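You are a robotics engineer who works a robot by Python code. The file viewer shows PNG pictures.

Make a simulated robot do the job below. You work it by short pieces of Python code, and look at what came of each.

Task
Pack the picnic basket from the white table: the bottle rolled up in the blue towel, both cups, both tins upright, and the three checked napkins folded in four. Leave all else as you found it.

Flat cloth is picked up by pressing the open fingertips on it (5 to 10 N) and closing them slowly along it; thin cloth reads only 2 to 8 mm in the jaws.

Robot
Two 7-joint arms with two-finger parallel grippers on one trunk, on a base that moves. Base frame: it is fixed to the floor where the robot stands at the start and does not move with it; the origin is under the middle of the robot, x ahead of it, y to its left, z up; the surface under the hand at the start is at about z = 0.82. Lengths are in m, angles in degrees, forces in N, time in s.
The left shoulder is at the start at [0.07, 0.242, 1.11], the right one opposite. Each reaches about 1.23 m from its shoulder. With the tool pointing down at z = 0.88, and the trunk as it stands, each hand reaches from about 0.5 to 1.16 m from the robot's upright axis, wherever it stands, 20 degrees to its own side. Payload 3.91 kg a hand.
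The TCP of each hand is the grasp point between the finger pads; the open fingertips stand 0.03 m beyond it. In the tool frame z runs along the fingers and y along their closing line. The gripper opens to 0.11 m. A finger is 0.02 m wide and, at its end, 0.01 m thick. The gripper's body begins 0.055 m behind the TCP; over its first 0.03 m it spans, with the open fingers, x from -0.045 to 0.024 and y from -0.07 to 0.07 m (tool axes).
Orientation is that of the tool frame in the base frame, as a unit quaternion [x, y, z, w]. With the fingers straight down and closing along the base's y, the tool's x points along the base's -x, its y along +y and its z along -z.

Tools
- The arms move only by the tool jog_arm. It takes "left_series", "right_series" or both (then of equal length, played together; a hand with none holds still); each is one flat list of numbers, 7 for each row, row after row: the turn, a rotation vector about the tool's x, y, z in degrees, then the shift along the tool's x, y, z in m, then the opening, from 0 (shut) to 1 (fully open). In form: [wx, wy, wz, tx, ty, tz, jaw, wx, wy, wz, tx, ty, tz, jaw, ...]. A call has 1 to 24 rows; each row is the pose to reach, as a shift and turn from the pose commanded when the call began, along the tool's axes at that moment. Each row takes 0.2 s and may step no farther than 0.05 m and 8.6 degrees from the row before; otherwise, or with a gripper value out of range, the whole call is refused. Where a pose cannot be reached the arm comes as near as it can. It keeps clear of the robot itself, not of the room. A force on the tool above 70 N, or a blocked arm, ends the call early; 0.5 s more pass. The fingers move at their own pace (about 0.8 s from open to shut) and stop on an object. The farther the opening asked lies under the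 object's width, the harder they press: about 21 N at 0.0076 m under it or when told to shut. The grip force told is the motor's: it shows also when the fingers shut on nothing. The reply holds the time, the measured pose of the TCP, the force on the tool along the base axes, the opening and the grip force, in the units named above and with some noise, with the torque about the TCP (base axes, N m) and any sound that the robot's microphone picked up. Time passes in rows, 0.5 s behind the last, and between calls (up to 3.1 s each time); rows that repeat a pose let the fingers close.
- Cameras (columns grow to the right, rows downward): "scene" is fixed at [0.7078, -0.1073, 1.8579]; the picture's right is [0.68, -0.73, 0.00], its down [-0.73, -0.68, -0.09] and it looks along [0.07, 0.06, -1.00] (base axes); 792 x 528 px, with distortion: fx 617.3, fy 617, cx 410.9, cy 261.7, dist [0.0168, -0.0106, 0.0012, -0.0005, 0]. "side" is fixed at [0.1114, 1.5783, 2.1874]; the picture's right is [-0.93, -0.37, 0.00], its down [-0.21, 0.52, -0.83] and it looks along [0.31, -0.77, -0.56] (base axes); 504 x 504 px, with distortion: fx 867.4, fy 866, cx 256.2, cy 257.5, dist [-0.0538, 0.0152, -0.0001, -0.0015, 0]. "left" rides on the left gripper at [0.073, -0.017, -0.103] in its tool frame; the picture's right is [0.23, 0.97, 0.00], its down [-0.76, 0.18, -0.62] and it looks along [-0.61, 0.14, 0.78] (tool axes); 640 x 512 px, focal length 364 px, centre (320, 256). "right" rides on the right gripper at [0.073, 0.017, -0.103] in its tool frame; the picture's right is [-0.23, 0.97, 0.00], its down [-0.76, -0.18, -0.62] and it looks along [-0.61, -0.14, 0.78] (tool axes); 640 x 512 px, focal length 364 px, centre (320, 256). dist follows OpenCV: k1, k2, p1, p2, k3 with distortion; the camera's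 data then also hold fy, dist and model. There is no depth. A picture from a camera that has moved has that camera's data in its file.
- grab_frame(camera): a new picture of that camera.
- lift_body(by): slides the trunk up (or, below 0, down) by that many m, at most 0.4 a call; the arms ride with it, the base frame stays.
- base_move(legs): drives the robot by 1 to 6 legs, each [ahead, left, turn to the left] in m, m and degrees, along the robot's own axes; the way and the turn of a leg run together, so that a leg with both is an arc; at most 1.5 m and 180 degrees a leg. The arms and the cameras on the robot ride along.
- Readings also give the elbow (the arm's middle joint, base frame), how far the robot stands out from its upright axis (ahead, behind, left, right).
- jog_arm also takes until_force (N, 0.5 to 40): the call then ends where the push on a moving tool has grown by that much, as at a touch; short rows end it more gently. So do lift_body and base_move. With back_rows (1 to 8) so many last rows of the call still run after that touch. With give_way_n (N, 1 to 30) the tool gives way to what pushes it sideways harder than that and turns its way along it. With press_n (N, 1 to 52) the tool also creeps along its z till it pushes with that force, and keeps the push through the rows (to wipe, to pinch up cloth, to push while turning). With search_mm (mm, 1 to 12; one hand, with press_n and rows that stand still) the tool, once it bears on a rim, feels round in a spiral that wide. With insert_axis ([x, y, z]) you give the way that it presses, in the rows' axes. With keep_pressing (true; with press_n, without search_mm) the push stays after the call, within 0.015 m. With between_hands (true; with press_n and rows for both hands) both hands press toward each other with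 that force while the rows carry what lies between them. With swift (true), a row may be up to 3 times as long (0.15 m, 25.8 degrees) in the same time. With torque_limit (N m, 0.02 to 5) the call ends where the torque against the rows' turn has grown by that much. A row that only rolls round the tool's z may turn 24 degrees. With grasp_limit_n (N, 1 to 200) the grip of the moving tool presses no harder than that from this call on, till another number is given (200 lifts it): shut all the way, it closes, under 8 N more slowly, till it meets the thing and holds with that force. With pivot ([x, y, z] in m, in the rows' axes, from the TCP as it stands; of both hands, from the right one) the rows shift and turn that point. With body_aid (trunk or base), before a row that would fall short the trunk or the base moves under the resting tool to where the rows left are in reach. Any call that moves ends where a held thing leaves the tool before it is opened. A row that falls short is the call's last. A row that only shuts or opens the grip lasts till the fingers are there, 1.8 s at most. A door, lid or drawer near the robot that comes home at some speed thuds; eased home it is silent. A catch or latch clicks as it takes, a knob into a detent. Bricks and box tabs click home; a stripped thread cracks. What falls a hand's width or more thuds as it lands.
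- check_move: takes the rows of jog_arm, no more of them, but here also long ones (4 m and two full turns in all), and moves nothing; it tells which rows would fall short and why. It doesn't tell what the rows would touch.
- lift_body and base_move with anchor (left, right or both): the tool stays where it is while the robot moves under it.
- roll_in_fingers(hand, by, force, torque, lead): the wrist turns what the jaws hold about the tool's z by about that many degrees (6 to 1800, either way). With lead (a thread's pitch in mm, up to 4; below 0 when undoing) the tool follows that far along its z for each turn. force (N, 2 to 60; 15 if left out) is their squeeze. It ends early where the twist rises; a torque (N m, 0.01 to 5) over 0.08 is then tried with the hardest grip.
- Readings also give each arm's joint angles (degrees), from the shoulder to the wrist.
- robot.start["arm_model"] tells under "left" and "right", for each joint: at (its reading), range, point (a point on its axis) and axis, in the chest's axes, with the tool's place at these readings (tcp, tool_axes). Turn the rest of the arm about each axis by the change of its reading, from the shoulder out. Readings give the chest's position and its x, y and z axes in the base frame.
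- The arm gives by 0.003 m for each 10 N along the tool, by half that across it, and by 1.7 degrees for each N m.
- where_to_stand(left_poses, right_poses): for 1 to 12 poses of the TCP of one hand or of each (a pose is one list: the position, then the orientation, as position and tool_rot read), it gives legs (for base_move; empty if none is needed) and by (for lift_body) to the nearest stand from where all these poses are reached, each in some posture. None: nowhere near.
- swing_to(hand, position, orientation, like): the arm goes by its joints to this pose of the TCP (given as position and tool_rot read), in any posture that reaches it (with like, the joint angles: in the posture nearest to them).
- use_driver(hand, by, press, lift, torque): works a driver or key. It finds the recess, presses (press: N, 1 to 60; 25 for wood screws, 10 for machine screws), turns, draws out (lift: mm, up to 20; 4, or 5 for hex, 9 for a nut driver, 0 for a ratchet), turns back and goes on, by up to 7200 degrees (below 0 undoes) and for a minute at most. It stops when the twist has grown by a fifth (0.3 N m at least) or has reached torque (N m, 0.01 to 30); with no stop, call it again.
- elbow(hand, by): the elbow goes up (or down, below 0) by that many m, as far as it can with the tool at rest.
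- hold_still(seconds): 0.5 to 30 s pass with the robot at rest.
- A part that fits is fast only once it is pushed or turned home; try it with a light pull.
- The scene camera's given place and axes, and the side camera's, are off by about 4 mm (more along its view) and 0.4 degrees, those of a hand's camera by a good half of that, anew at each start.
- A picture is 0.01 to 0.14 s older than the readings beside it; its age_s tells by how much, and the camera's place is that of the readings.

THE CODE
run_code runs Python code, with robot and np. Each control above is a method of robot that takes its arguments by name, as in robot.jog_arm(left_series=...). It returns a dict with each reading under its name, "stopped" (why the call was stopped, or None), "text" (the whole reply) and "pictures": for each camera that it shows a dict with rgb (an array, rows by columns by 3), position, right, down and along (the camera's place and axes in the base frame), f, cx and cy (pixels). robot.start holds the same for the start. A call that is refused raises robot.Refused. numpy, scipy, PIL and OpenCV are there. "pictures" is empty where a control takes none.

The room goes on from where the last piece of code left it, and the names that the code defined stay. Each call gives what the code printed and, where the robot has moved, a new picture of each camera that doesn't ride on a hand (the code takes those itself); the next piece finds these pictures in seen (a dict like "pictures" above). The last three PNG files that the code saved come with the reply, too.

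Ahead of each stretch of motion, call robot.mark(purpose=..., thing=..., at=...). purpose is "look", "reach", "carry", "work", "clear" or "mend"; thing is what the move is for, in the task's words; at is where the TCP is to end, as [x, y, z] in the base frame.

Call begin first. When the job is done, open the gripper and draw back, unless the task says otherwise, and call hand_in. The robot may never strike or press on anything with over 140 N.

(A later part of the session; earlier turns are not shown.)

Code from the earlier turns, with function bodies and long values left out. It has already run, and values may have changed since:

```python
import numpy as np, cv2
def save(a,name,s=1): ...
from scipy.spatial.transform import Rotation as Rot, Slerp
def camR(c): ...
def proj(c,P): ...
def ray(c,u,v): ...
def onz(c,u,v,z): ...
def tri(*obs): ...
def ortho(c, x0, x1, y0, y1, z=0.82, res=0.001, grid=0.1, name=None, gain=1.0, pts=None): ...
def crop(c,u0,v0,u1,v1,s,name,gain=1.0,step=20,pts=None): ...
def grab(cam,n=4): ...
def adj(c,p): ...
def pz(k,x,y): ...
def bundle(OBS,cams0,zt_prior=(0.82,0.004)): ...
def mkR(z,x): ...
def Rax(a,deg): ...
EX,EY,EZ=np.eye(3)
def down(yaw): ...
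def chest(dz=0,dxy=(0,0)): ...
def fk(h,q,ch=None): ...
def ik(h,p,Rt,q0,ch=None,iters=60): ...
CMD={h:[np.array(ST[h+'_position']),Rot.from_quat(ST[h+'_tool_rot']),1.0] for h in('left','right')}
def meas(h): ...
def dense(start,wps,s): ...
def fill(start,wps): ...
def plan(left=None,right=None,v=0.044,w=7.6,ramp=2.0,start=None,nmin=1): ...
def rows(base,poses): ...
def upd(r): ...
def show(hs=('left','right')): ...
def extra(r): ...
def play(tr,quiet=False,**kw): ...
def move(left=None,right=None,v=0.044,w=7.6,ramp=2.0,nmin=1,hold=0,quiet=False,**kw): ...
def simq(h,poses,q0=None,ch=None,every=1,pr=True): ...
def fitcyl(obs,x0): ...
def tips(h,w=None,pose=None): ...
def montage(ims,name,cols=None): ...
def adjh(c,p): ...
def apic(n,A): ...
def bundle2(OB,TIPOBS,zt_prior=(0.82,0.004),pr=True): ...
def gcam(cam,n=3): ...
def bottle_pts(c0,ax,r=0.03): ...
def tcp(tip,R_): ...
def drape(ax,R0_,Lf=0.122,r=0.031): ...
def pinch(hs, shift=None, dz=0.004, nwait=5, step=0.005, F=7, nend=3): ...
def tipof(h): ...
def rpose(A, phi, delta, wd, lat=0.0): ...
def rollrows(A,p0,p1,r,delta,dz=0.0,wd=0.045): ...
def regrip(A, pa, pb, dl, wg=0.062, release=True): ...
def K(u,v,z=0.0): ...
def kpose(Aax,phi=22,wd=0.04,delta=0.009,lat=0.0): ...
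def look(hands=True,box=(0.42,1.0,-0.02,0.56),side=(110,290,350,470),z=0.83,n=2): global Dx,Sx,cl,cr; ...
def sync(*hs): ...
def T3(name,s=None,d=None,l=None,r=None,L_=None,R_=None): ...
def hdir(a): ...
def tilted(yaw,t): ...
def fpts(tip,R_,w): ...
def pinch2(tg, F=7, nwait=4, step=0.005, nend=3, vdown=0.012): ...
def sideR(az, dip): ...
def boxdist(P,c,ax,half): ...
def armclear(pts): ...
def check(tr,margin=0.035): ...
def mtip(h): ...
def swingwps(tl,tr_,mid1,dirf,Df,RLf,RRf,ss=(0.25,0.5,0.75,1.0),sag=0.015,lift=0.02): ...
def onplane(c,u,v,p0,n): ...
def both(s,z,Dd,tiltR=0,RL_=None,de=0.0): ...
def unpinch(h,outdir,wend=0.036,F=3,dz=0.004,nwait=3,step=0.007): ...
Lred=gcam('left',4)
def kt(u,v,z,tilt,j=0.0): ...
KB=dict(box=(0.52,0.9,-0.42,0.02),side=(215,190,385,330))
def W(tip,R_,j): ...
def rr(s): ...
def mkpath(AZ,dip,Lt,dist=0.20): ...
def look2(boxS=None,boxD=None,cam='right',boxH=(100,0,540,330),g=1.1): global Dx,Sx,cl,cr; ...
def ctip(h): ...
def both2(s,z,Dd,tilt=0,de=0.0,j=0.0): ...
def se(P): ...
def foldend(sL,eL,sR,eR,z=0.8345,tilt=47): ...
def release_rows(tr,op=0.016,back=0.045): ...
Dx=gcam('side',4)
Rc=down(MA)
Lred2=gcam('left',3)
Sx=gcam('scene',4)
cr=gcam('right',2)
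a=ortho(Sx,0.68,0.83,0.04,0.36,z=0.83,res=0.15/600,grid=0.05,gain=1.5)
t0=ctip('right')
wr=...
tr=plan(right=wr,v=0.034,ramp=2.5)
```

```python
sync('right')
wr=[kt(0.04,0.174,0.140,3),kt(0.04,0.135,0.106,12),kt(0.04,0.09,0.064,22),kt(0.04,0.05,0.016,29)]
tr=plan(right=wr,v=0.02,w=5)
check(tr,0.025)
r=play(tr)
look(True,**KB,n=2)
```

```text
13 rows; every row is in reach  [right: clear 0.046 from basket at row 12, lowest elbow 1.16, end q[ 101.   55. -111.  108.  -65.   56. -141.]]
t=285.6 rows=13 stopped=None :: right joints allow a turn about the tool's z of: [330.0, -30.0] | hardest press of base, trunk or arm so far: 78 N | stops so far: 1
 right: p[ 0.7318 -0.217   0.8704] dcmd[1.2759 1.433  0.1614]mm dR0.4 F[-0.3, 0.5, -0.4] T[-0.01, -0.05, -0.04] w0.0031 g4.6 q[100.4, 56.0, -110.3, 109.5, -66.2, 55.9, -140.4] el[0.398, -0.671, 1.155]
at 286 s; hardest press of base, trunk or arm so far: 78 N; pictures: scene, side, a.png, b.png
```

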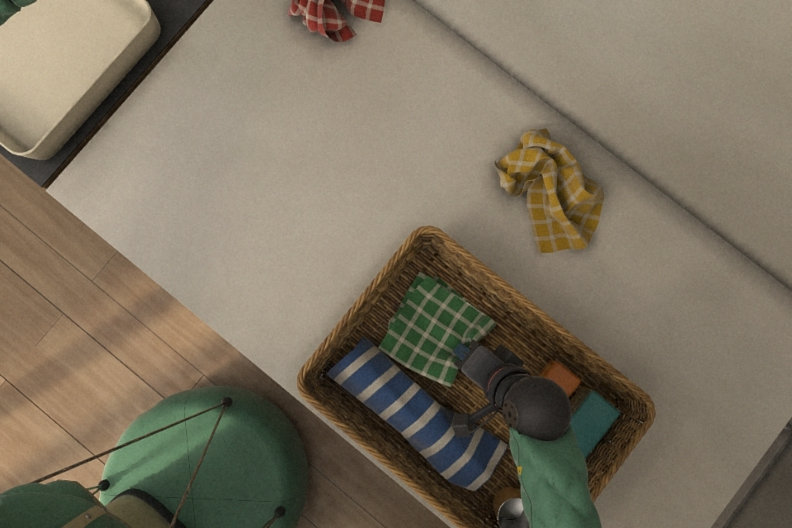

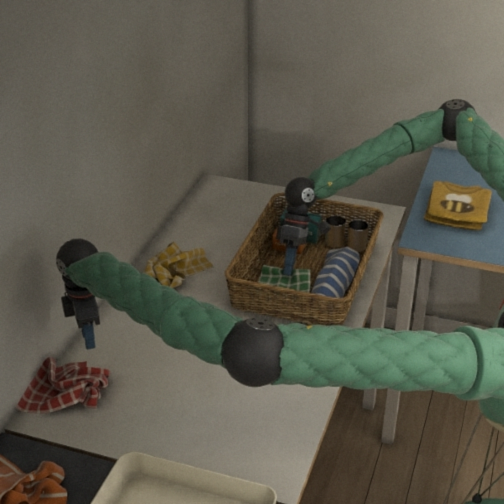

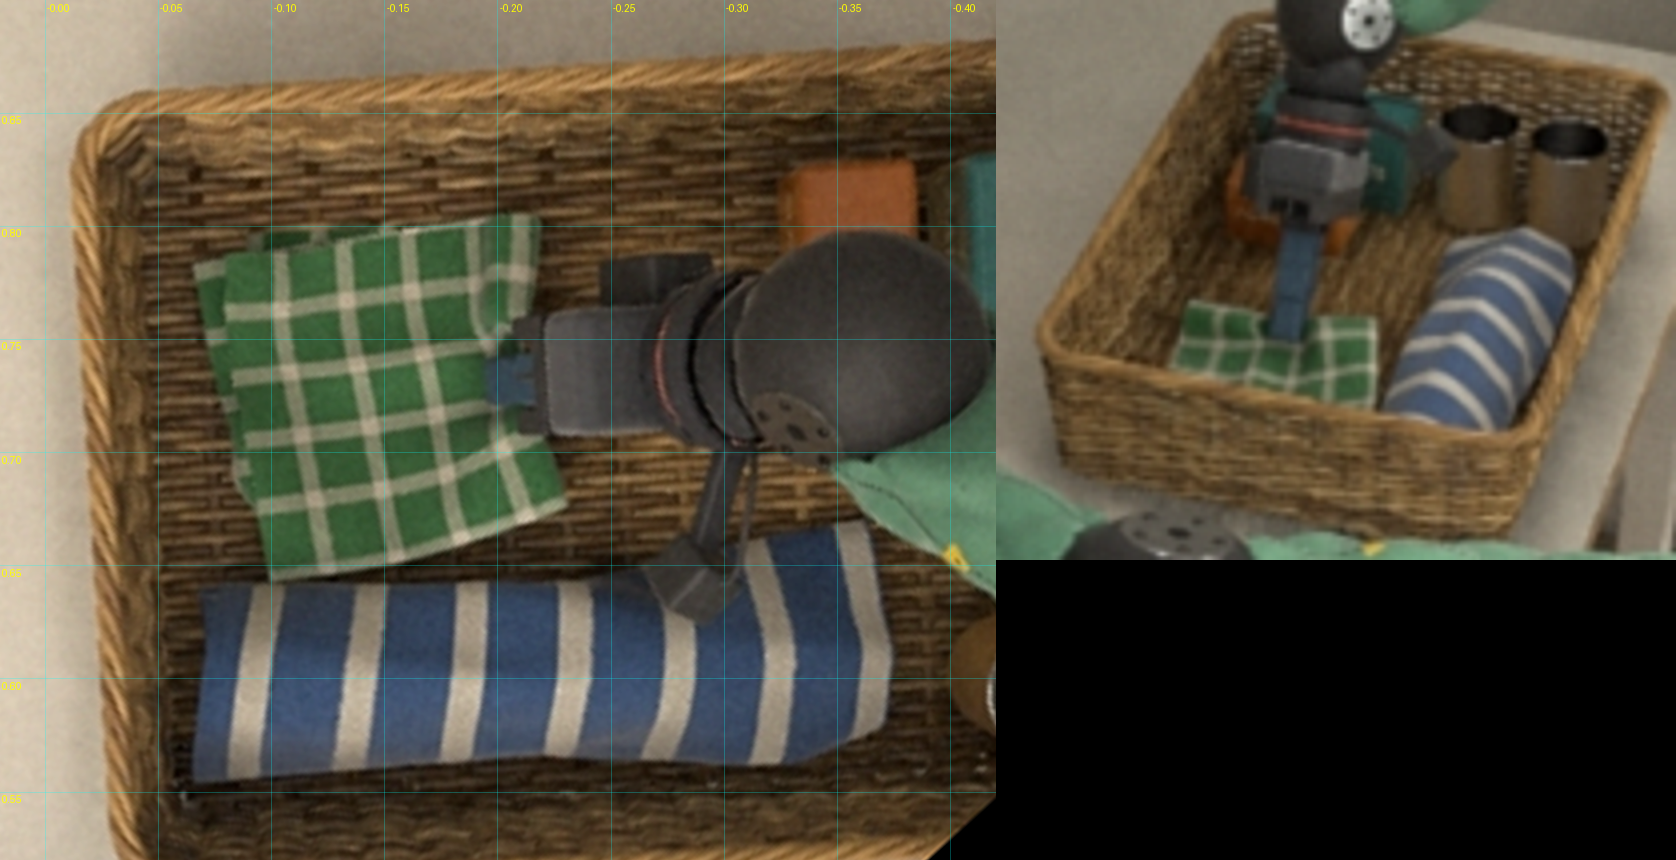

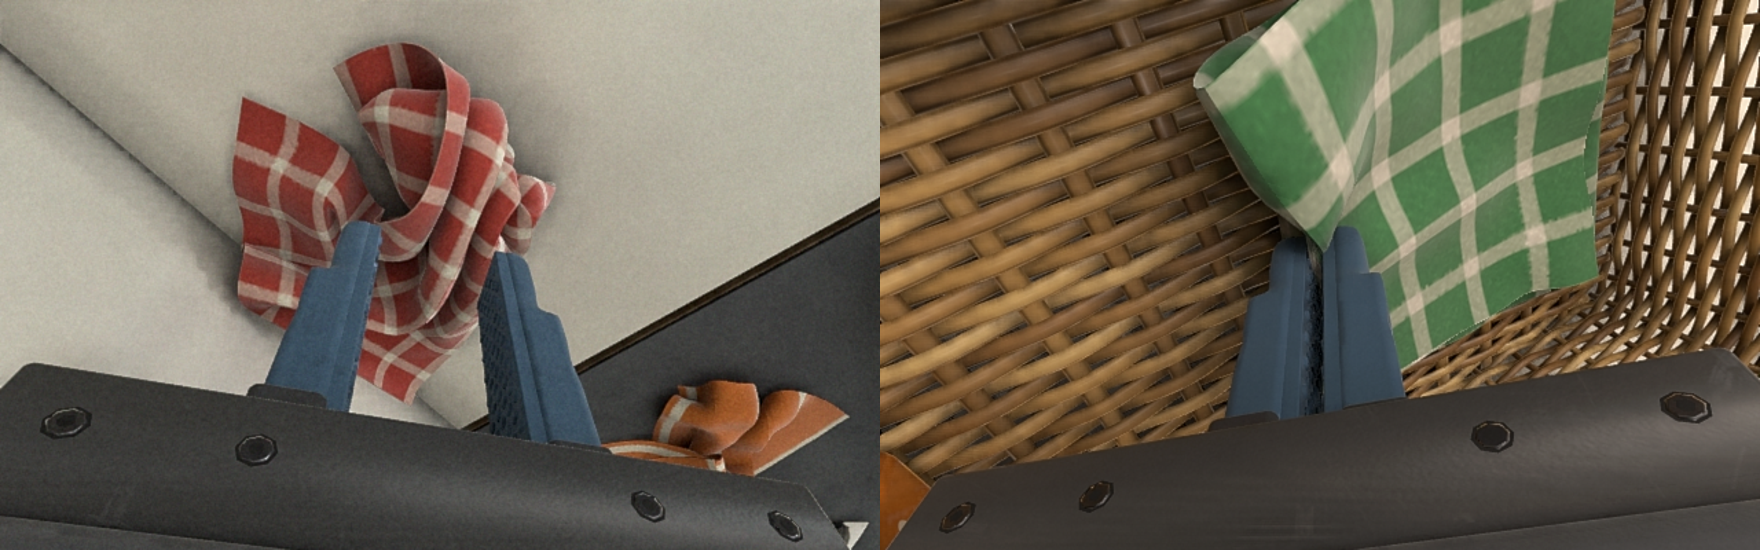

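```python
def relrows(h,op=0.018,backs=(0.006,0.016,0.03)):
    p,R_,_=CMD[h]; ax=R_.apply([0,0,1]); up=R_.apply([0,1,0]); up=up*np.sign(up[2])
    o=[[p+up*op/4,R_,op/0.11],[p+up*op/2,R_,op/0.11],[p+up*op/2,R_,op/0.11]]
    o+=[[p+up*op/2-ax*d,R_,op/0.11] for d in backs]
    return o
o=relrows('right')
t2=plan(right=[kt(0.04,0.03,0.09,18,0.22),kt(0.04,0.05,0.15,6,0.3)],start={'right':o[-1]},v=0.03,ramp=1)
tr={'right':o+t2['right']}
check(tr,0.025)
robot.mark(purpose='clear',thing='green checked napkin',at=list(map(float,tr['right'][-1][0])))
r=play(tr)
look(True,**KB,n=2)
```

```text
11 rows; every row is in reach  [right: clear 0.049 from basket at row 0, lowest elbow 1.15, end q[ 115.   48. -113.  109.  -72.   77. -127.]]
t=288.5 rows=11 stopped=None :: right joints allow a turn about the tool's z of: [310.0, -40.0] | hardest press of base, trunk or arm so far: 78 N | stops so far: 1
 right: p[ 0.7302 -0.206   1.0074] dcmd[ 0.2929  1.0413 -0.4357]mm dR0.4 F[-0.1, 0.3, -0.2] T[-0.04, -0.01, -0.01] w0.034 g0.0 q[116.4, 48.5, -112.7, 110.4, -71.5, 76.5, -126.6] el[0.42, -0.625, 1.265]
at 289 s; hardest press of base, trunk or arm so far: 78 N; pictures: scene, side, a.png, b.png
```

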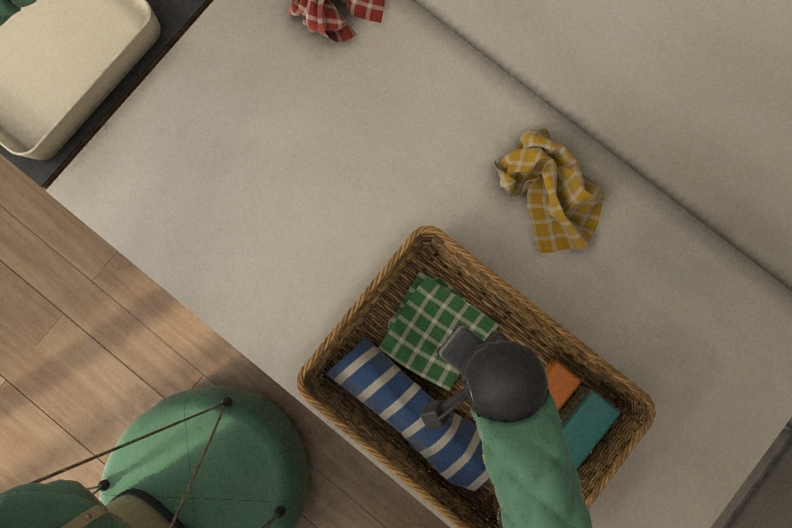

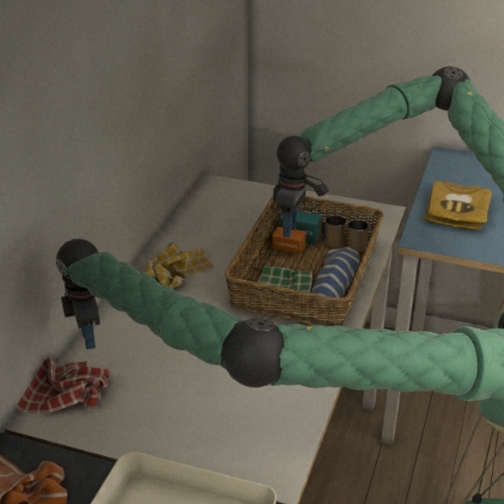

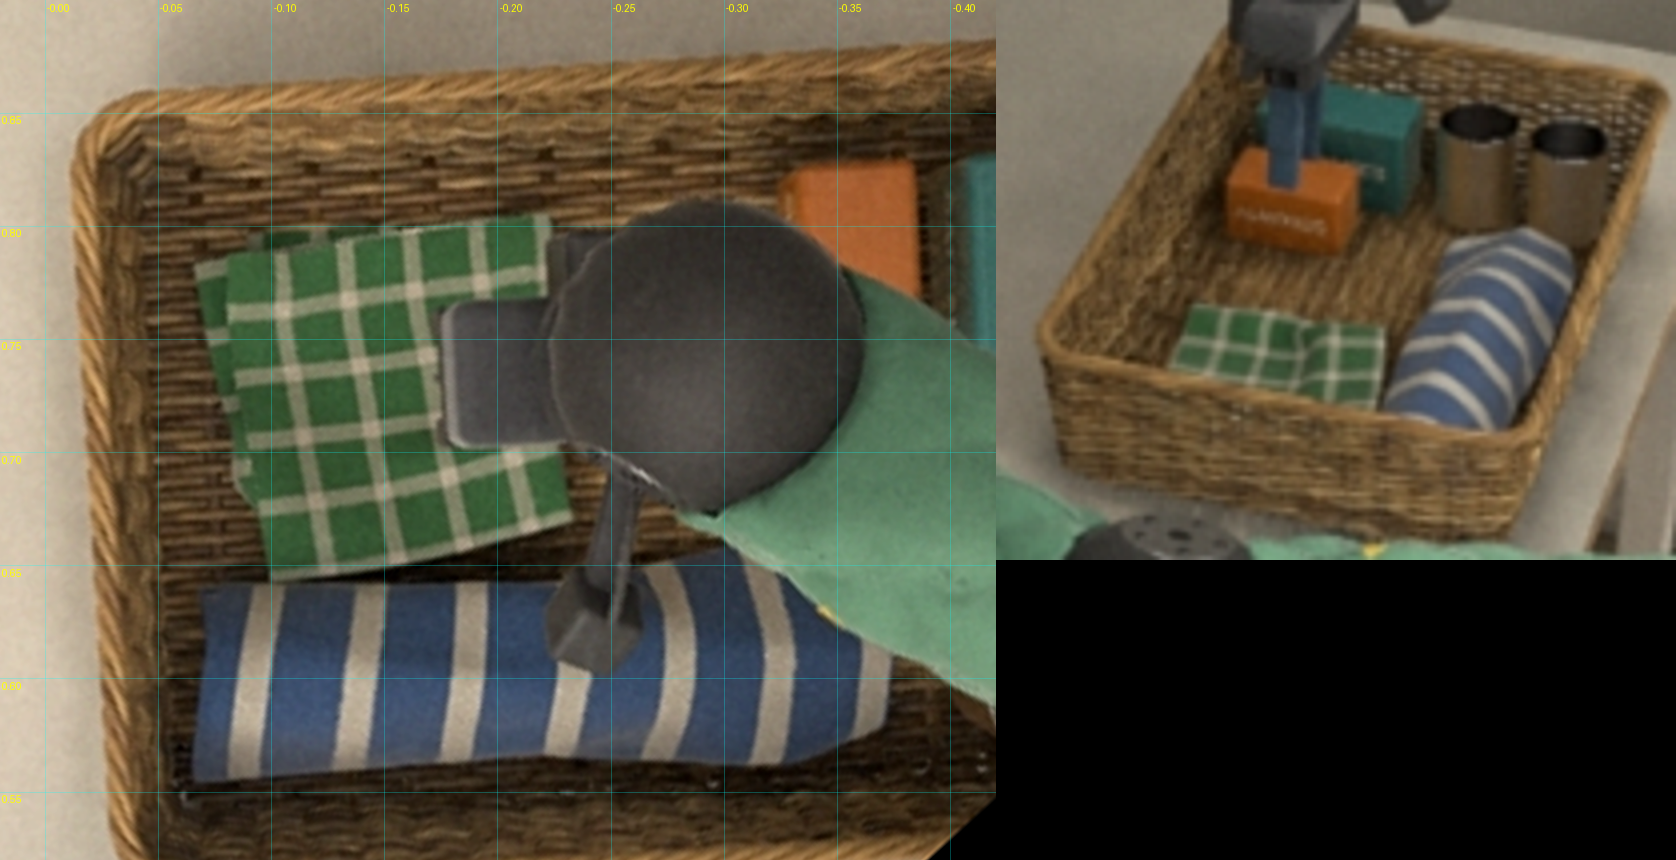

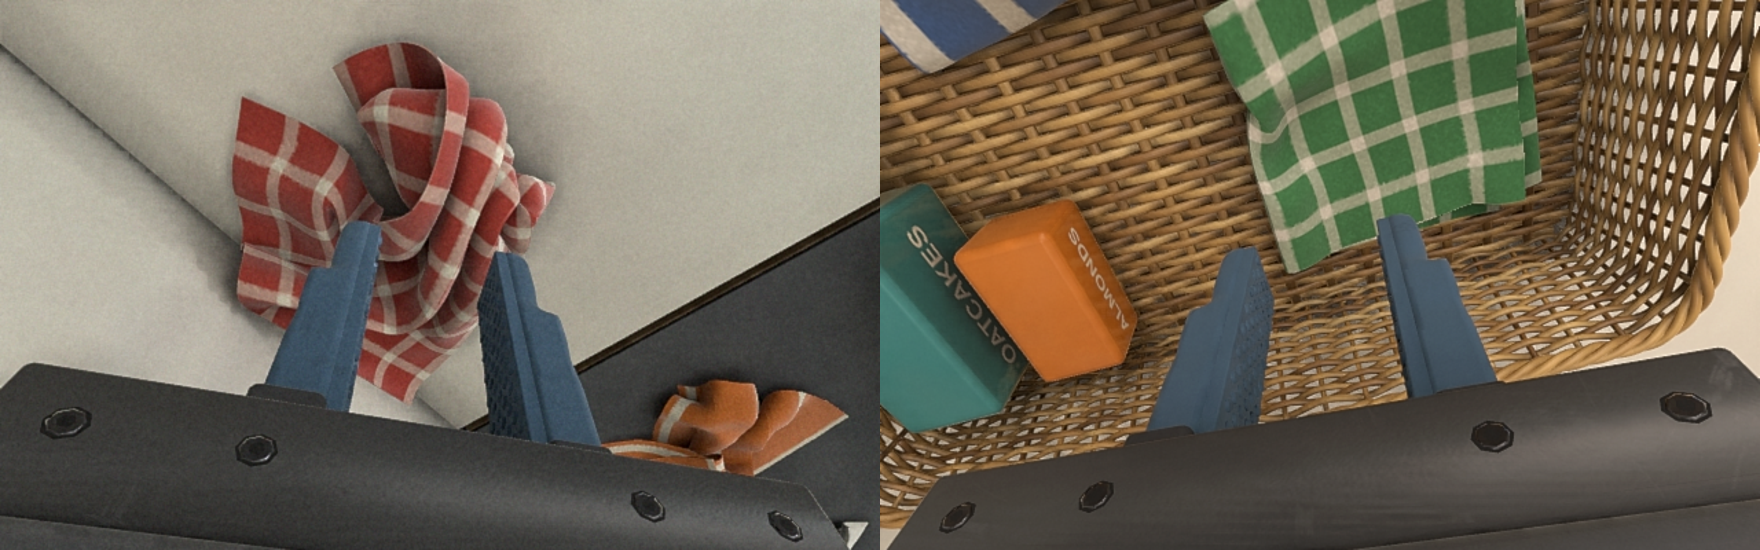

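```python
def TT(nm,*ob):
    P,e=tri(*ob); print(nm,P.round(4),[k.tolist() for k in e]); return P
for nm,a,b in [('s3 free',(221,117),(323,86)),('s3 back',(236,111),(337,90)),('s4 free',(240,159),(306,139)),('s4 back',(256,150),(324,143)),('s2 free',(200,85),(321,45)),('s2 back',(222,86),(338,59)),('ridge1',(262,110),(361,112)),('ridge2',(274,151),(341,158)),('bulge',(206,130),(275,81)),('ridge3',(290,181),(325,196)),('s5',(272,178),(300,180))]:
    TT(nm,(Lred,*a),(Lred2,*b))
```

```text
s3 free [0.9811 0.3374 0.8719] [[0.5, 0.6], [0.1, -1.0]]
s3 back [0.9772 0.3459 0.8654] [[-0.3, -0.4], [-0.0, 0.5]]
s4 free [1.005  0.3533 0.8819] [[0.0, 0.1], [0.0, -0.1]]
s4 back [0.9993 0.3636 0.875 ] [[0.1, 0.2], [0.0, -0.3]]
s2 free [0.9703 0.321  0.8574] [[2.3, 2.8], [0.4, -4.6]]
s2 back [0.9679 0.3342 0.8541] [[0.6, 0.7], [0.1, -1.2]]
ridge1 [0.9722 0.3641 0.866 ] [[0.1, 0.2], [0.1, -0.3]]
ridge2 [0.9959 0.3769 0.8768] [[0.2, 0.3], [0.1, -0.5]]
bulge [1.0058 0.3221 0.8527] [[0.2, 0.2], [0.0, -0.4]]
ridge3 [1.0193 0.3926 0.8775] [[0.1, 0.2], [0.0, -0.3]]
s5 [1.0297 0.3782 0.8648] [[0.2, 0.4], [0.1, -0.6]]
at 289 s; hardest press of base, trunk or arm so far: 78 N; pictures: none, as the robot has not moved
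```

```python
RA=down(37); tipg=np.array([0.9925,0.3480,0.859])
tr=plan(left=[W(tipg+EZ*0.04,RA,0.25),W(tipg,RA,0.24)],v=0.024)
tr['left']+=[[tr['left'][-1][0],RA,j] for j in (0.0,0.0,0.0)]
check(tr)
robot.mark(purpose='reach',thing='red checked napkin',at=list(map(float,tcp(tipg,RA))))
r=play(tr)
cl=gcam('left',2); crop(cl,130,0,500,330,3,None,1.5,step=0).save('a.png')
```

```text
10 rows; every row is in reach  [left: clear 0.079 from wall at row 0, lowest elbow 1.17, end q[ 100.   35. -113.   63.  -75.   78. -118.]]
t=291.9 rows=10 stopped=None :: left joints allow a turn about the tool's z of: [50.0, -300.0] | hardest press of base, trunk or arm so far: 78 N | stops so far: 1
 left: p[0.9931 0.3501 0.8877] dcmd[ 0.6  2.1 -1.3]mm dR0.4 F[0.1, 0.5, -0.5] T[-0.05, 0.03, 0.01] w0.0019 g21.1 q[100.8, 35.8, -113.5, 65.1, -75.2, 77.8, -117.2] el[0.523, 0.531, 1.179]
at 292 s; hardest press of base, trunk or arm so far: 78 N; pictures: scene, side, a.png
```

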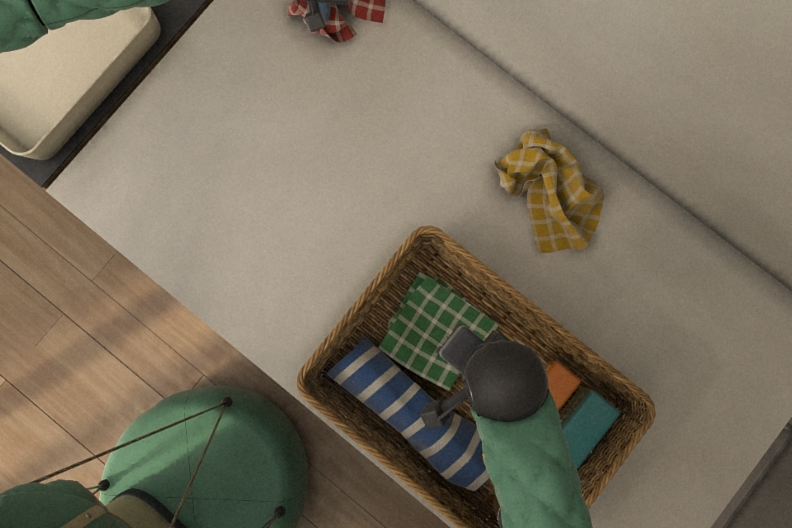

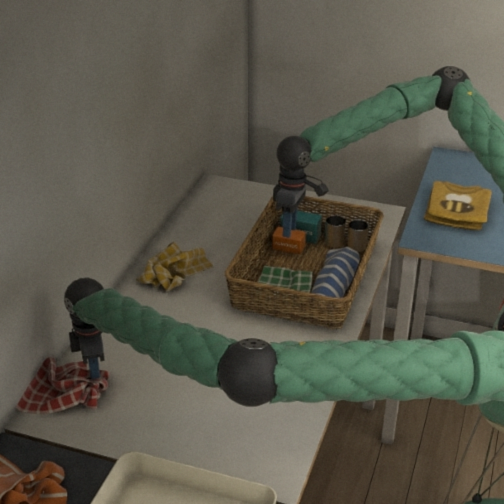

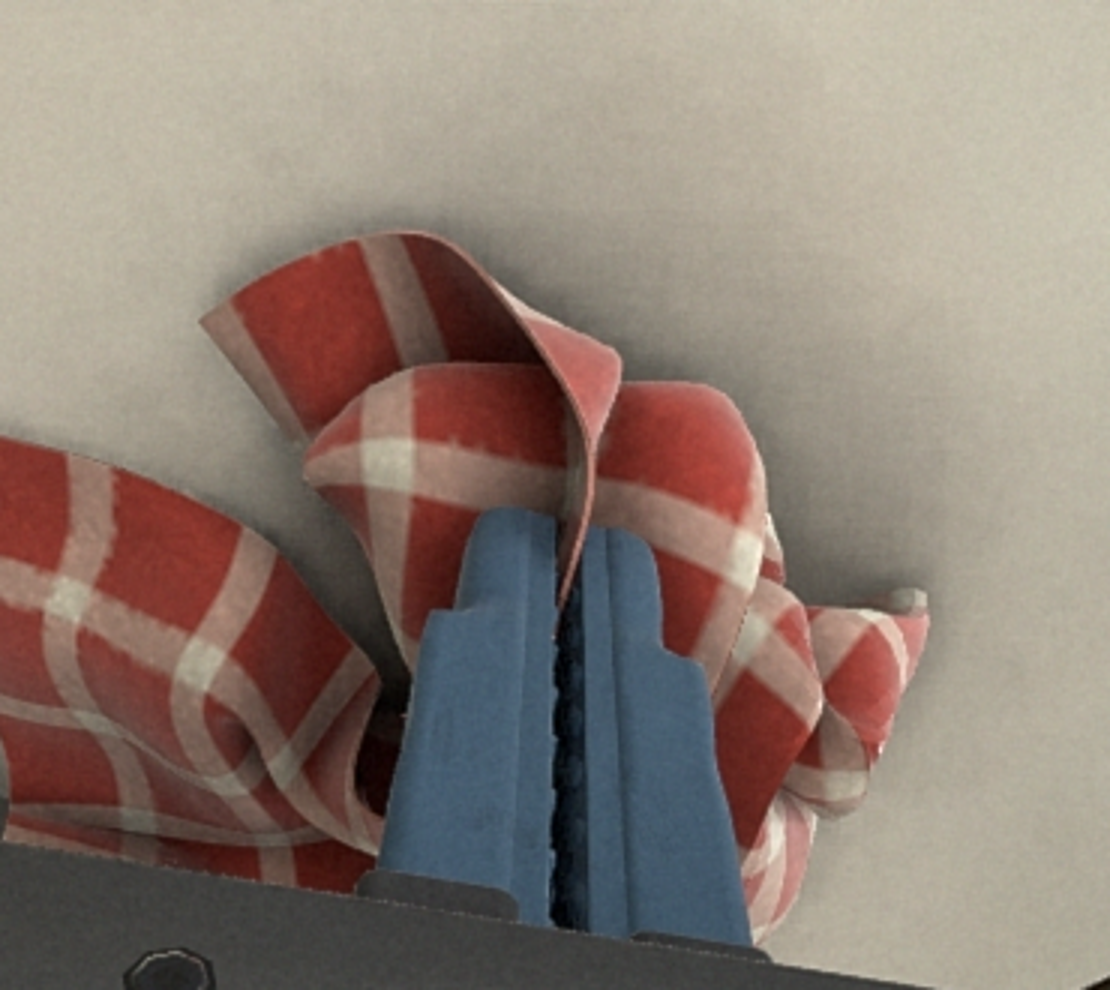

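```python
Rw=sideR(97,10); sR=Slerp([0,1],Rot.concatenate([CMD['right'][1],Rw])); t0=ctip('right'); t1=np.array([0.805,0.085,1.16])
wl=[W((0.975,0.345,0.96),down(40),0.0),W((0.91,0.325,1.10),down(60),0.0),W((0.83,0.30,1.215),down(85),0.0),W((0.785,0.285,1.255),down(97),0.0)]
wr=[W(t0+(t1-t0)*np.array([s,s**1.4,s**0.7]),sR(s),0.36) for s in(0.25,0.5,0.75,1)]
tr=plan(left=wl,right=wr,v=0.036,ramp=3)
check(tr); simq('right',tr['right'],every=4)
robot.mark(purpose='work',thing='red checked napkin',at=list(map(float,tr['left'][-1][0])))
r=play(tr)
```

```text
19 rows; every row is in reach  [left: clear 0.083 from wall at row 0, lowest elbow 1.17, end q[ 132.   43. -113.   87.  -60.   99.  -42.]] [right: clear 0.157 from table at row 16, lowest elbow 1.20, end q[102.  35. -97.  93.  -5.  41. -80.]]
0 [ 0.731 -0.206  1.011] e0.0000 [ 116.   48. -113.  108.  -70.   77. -127.] el [ 0.43 -0.62  1.26] wr [ 0.73 -0.23  1.2 ]
4 [ 0.754 -0.175  1.072] e0.0000 [ 114.   45. -108.   98.  -50.   80. -119.] el [ 0.45 -0.6   1.26] wr [ 0.8  -0.24  1.25]
8 [ 0.775 -0.123  1.107] e0.0000 [ 111.   42. -105.   92.  -34.   77. -107.] el [ 0.47 -0.58  1.25] wr [ 0.84 -0.23  1.25]
12 [ 0.791 -0.055  1.134] e0.0000 [ 107.   40. -102.   90.  -20.   66.  -94.] el [ 0.5  -0.56  1.23] wr [ 0.85 -0.21  1.23]
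16 [0.806 0.038 1.161] e0.0000 [103.  36. -98.  92.  -7.  46. -81.] el [ 0.52 -0.53  1.2 ] wr [ 0.84 -0.14  1.2 ]
18 [0.809 0.056 1.165] e0.0001 [102.  35. -97.  93.  -5.  41. -80.] el [ 0.52 -0.53  1.2 ] wr [ 0.83 -0.13  1.2 ]
t=296.9 rows=19 stopped=None :: left joints allow a turn about the tool's z of: [130.0, -220.0] | right joints allow a turn about the tool's z of: [290.0, -130.0] | hardest press of base, trunk or arm so far: 78 N | stops so far: 1
 left: p[0.7847 0.2855 1.284 ] dcmd[-0.3  0.5 -1. ]mm dR0.3 F[0.1, 0.5, -0.5] T[-0.06, 0.02, -0.01] w0.0019 g20.8 q[133.5, 43.0, -113.1, 88.9, -60.1, 98.9, -41.5] el[0.383, 0.587, 1.385]
 right: p[0.807  0.0557 1.1664] dcmd[-1.6005  0.024   1.1906]mm dR0.3 F[0.2, 1.3, 0.2] T[0.03, -0.05, -0.05] w0.0389 g0.1 q[102.5, 36.2, -96.7, 94.3, -5.2, 40.4, -79.2] el[0.518, -0.532, 1.202]
at 297 s; hardest press of base, trunk or arm so far: 78 N; pictures: scene, side
```

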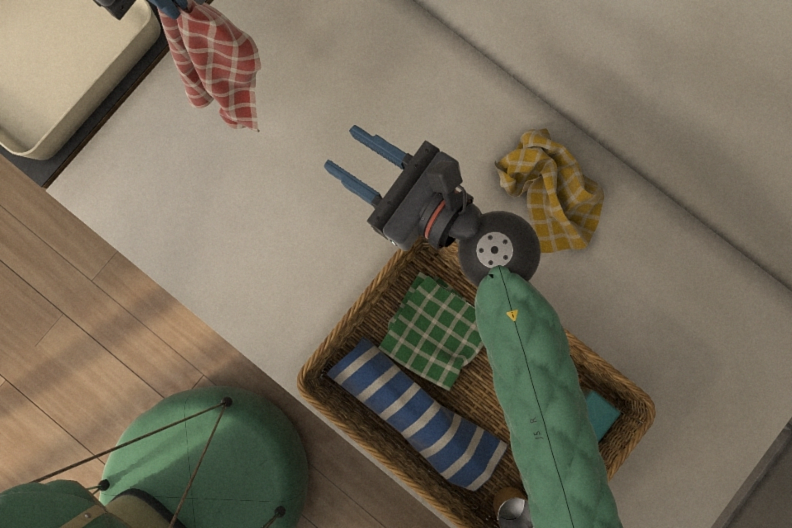

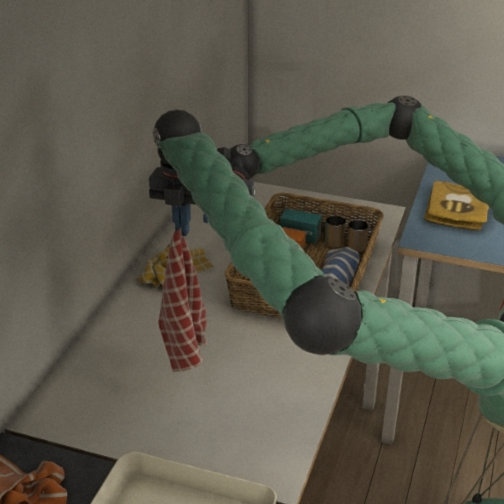

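```python
def look4(bS=(130,0,330,200),bL=(200,0,440,240),bD=(110,190,290,370),bR=(200,0,440,240),n=1):
    global Sx,Dx,cl,cr
    Sx=gcam('scene',n); Dx=gcam('side',n); cl=gcam('left',1); cr=gcam('right',1)
    def cc(c,b,g): return crop(c,*b,max(1,round(930/max(b[2]-b[0],b[3]-b[1]))),None,g,step=10 if b[2]-b[0]<=160 else 20)
    montage([cc(Sx,bS,1.45),cc(cl,bL,1.4)],'a.png'); montage([cc(Dx,bD,1.6),cc(cr,bR,1.15)],'b.png')
look4()
```

```text
at 299 s; hardest press of base, trunk or arm so far: 78 N; pictures: a.png, b.png
```

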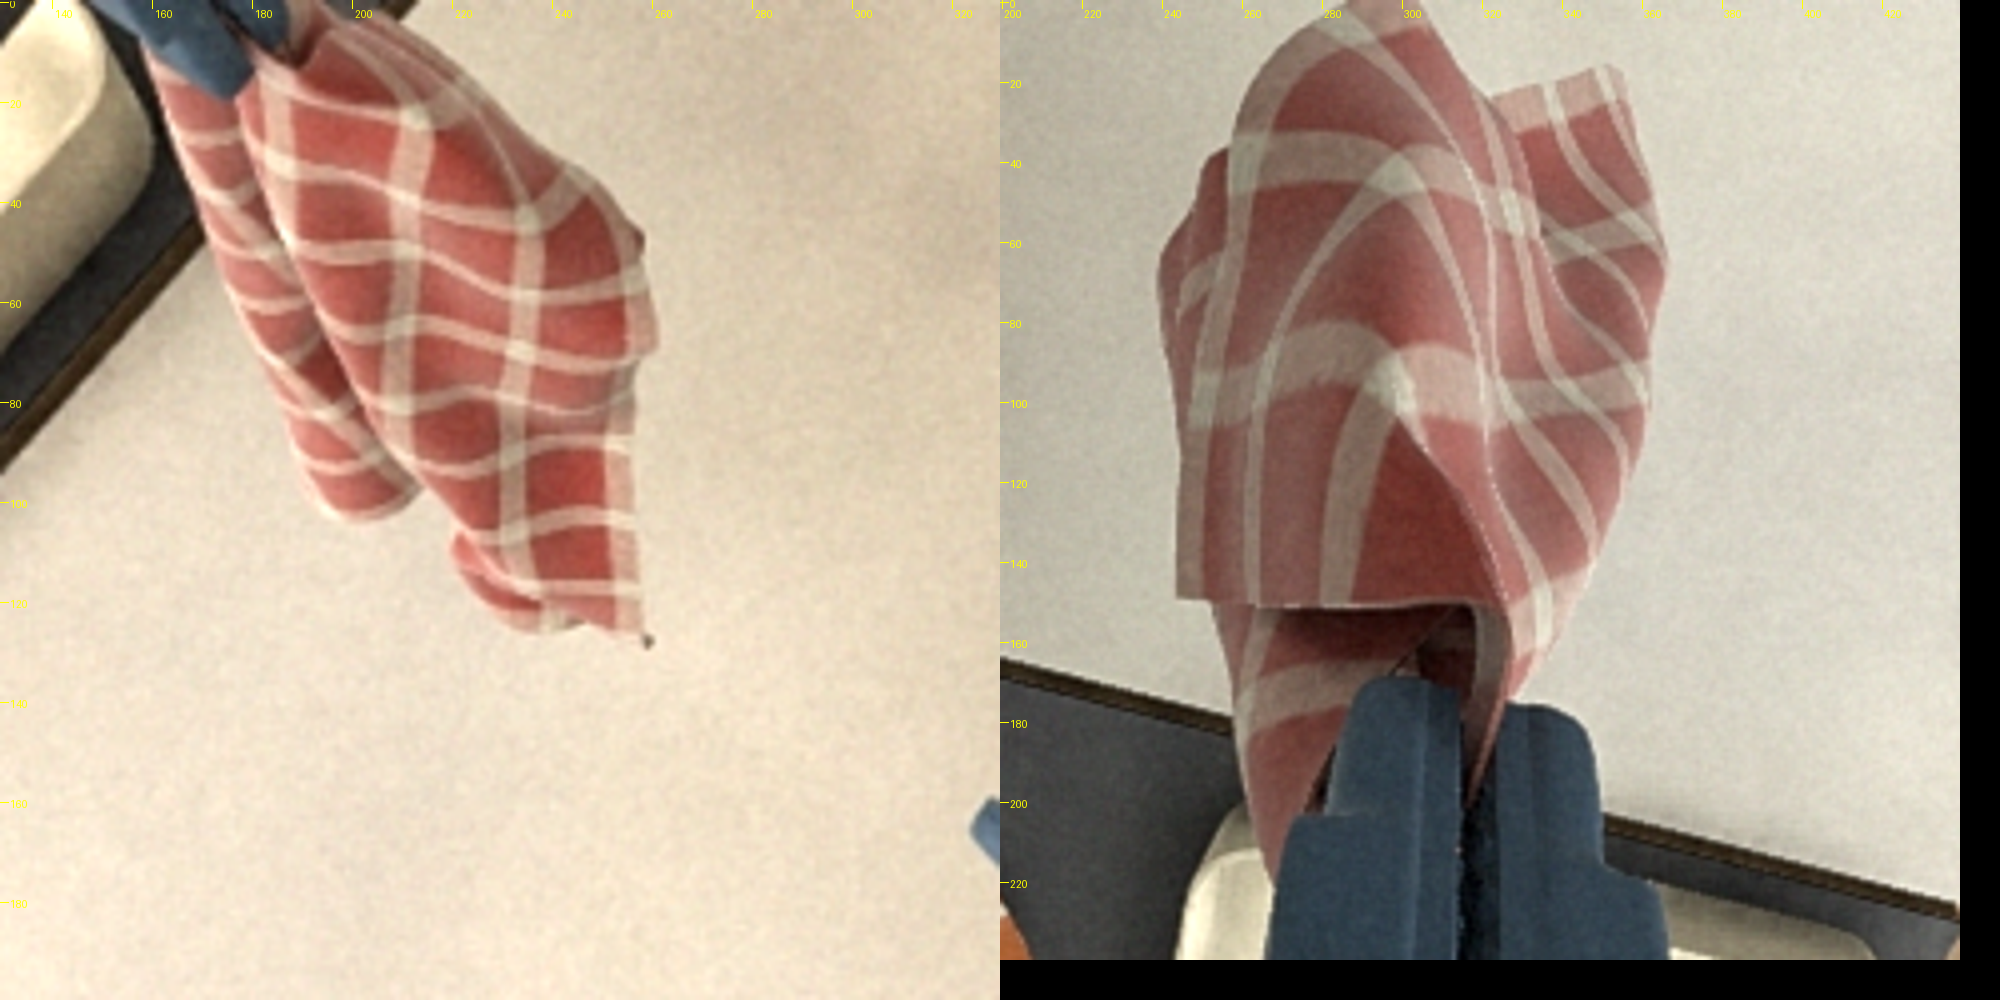

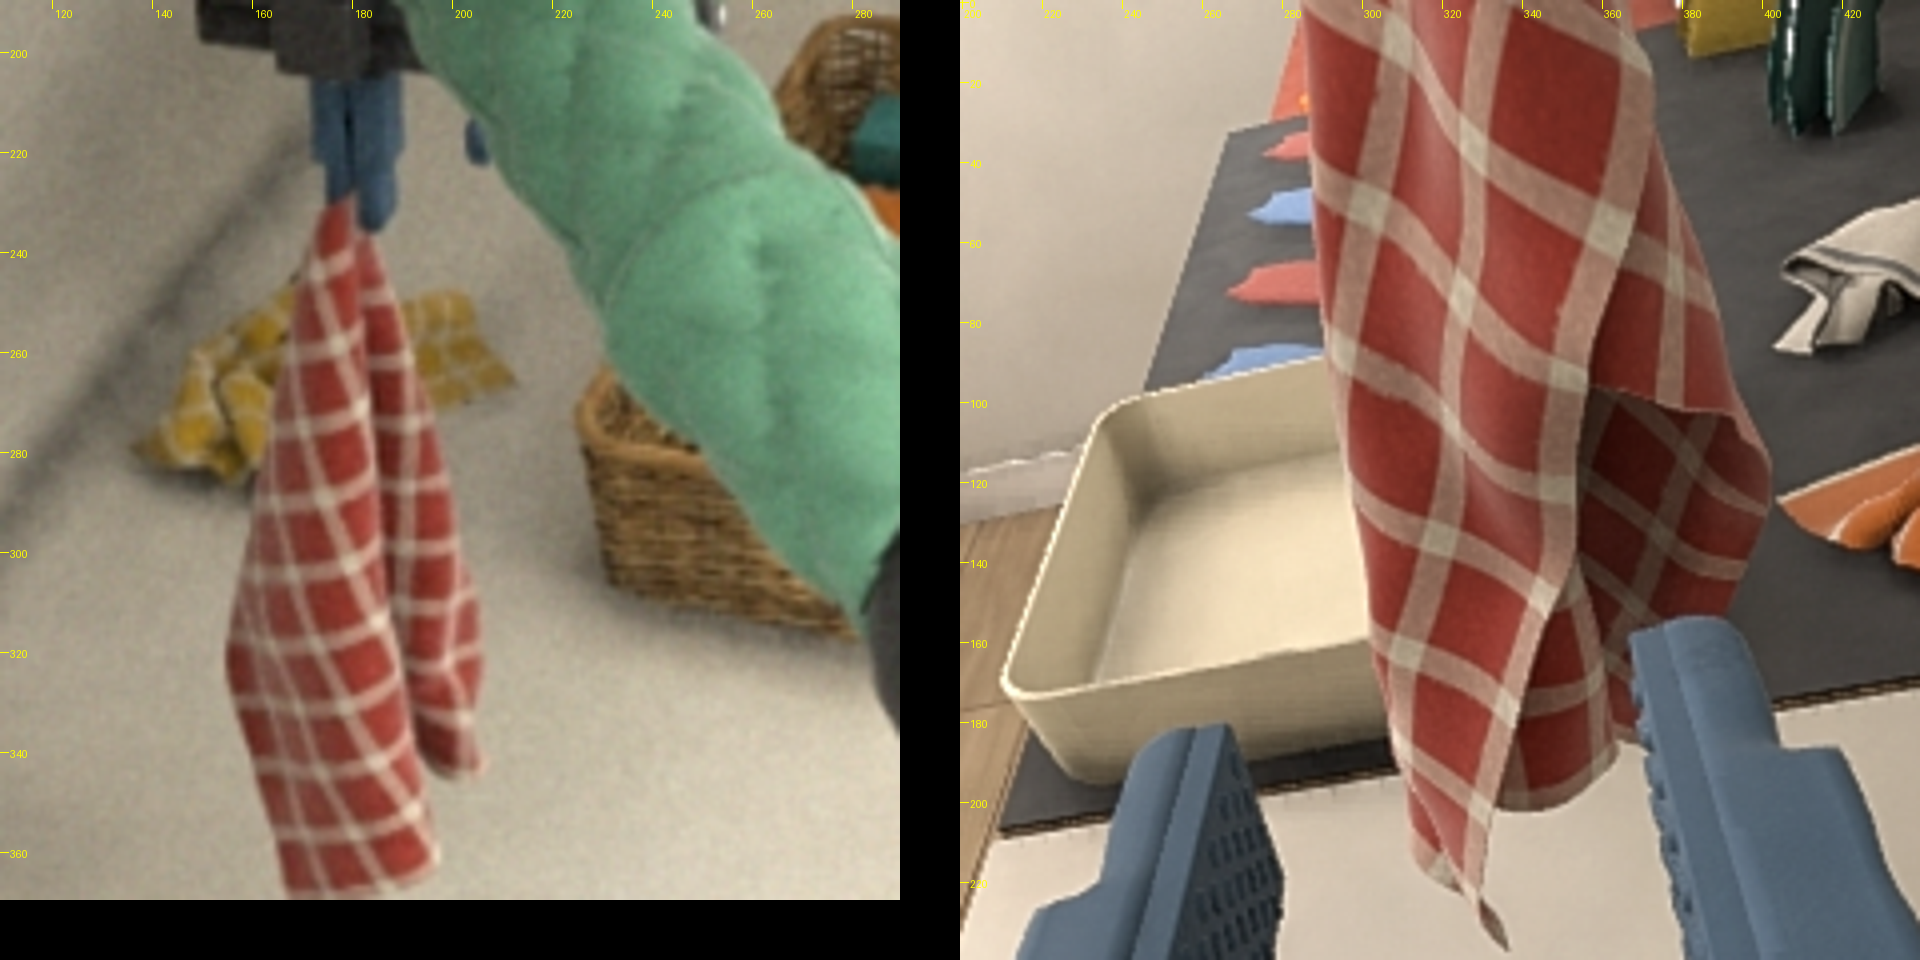

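```python
look4(bS=(150,0,280,130),bL=(220,0,380,200),bD=(130,220,230,380),bR=(270,0,420,240),n=1)
o=np.array(cl['position'])
for px in[(244,149),(262,150),(284,150),(323,153),(248,100),(258,38),(290,2)]:
    d=ray(cl,*px); print(px,[(np.round(o+d*(z-o[2])/d[2],3).tolist(),np.round(proj(Sx,o+d*(z-o[2])/d[2])).tolist()) for z in(1.22,1.19,1.16,1.13)])
print(mtip('left'))
```

```text
(244, 149) [([0.819, 0.292, 1.22], [204.0, -3.0]), ([0.821, 0.306, 1.19], [205.0, 2.0]), ([0.822, 0.32, 1.16], [206.0, 6.0]), ([0.824, 0.334, 1.13], [207.0, 10.0])]
(262, 150) [([0.81, 0.289, 1.22], [200.0, 4.0]), ([0.811, 0.303, 1.19], [201.0, 10.0]), ([0.811, 0.316, 1.16], [201.0, 15.0]), ([0.812, 0.33, 1.13], [202.0, 19.0])]
(284, 150) [([0.8, 0.286, 1.22], [196.0, 13.0]), ([0.799, 0.299, 1.19], [196.0, 19.0]), ([0.798, 0.312, 1.16], [196.0, 25.0]), ([0.796, 0.324, 1.13], [196.0, 31.0])]
(323, 153) [([0.782, 0.281, 1.22], [188.0, 27.0]), ([0.778, 0.293, 1.19], [187.0, 36.0]), ([0.773, 0.305, 1.16], [186.0, 44.0]), ([0.769, 0.317, 1.13], [185.0, 51.0])]
(248, 100) [([0.822, 0.269, 1.22], [221.0, 9.0]), ([0.824, 0.279, 1.19], [224.0, 15.0]), ([0.827, 0.289, 1.16], [227.0, 21.0]), ([0.829, 0.299, 1.13], [230.0, 26.0])]
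(258, 38) [([0.823, 0.245, 1.22], [238.0, 22.0]), ([0.826, 0.25, 1.19], [244.0, 30.0]), ([0.829, 0.256, 1.16], [249.0, 38.0]), ([0.831, 0.261, 1.13], [254.0, 44.0])]
(290, 2) [([0.815, 0.229, 1.22], [243.0, 37.0]), ([0.816, 0.232, 1.19], [250.0, 47.0]), ([0.817, 0.234, 1.16], [255.0, 56.0]), ([0.818, 0.237, 1.13], [260.0, 65.0])]
[0.7847 0.2856 1.254 ]
at 299 s; hardest press of base, trunk or arm so far: 78 N; pictures: a.png, b.png
```

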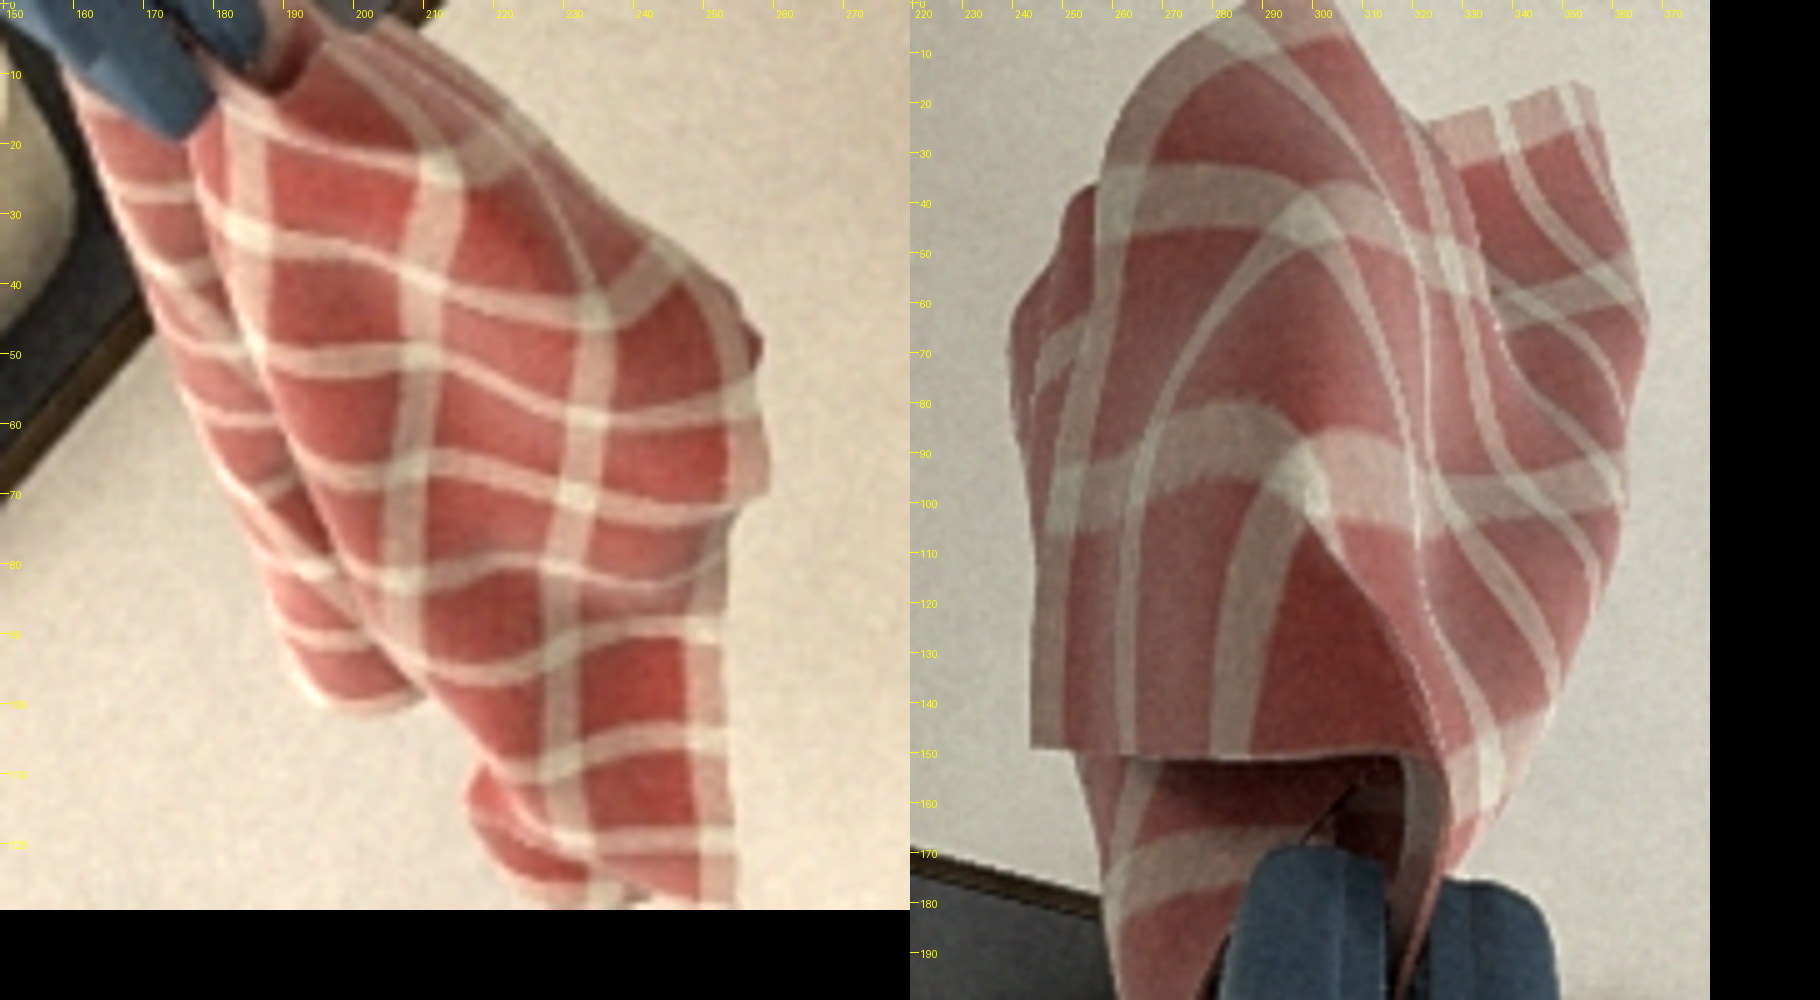

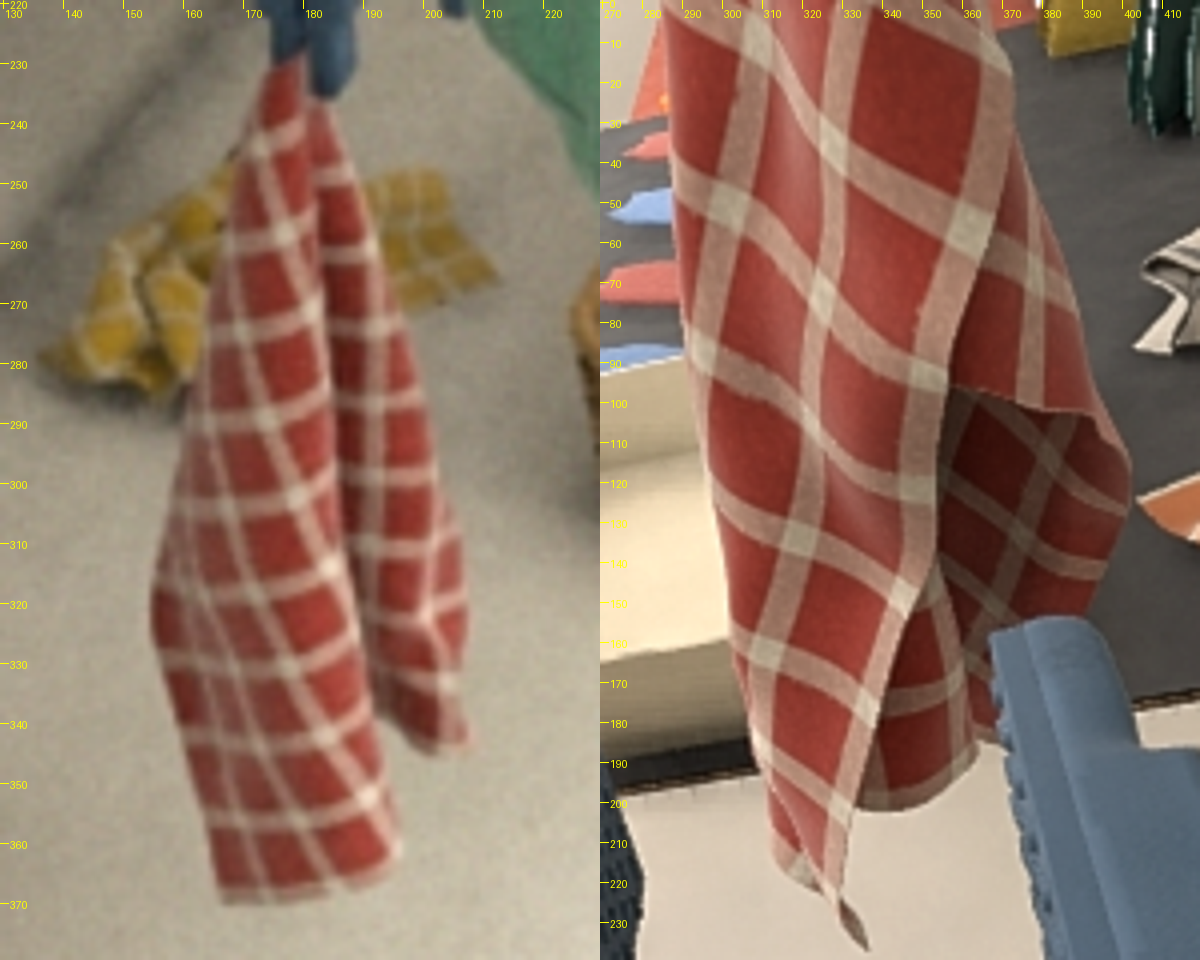

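```python
look4(bS=(200,70,280,150),bL=(290,0,390,100),bD=(150,300,230,380),bR=(285,140,385,245),n=2)
```

```text
at 299 s; hardest press of base, trunk or arm so far: 78 N; pictures: a.png, b.png
```

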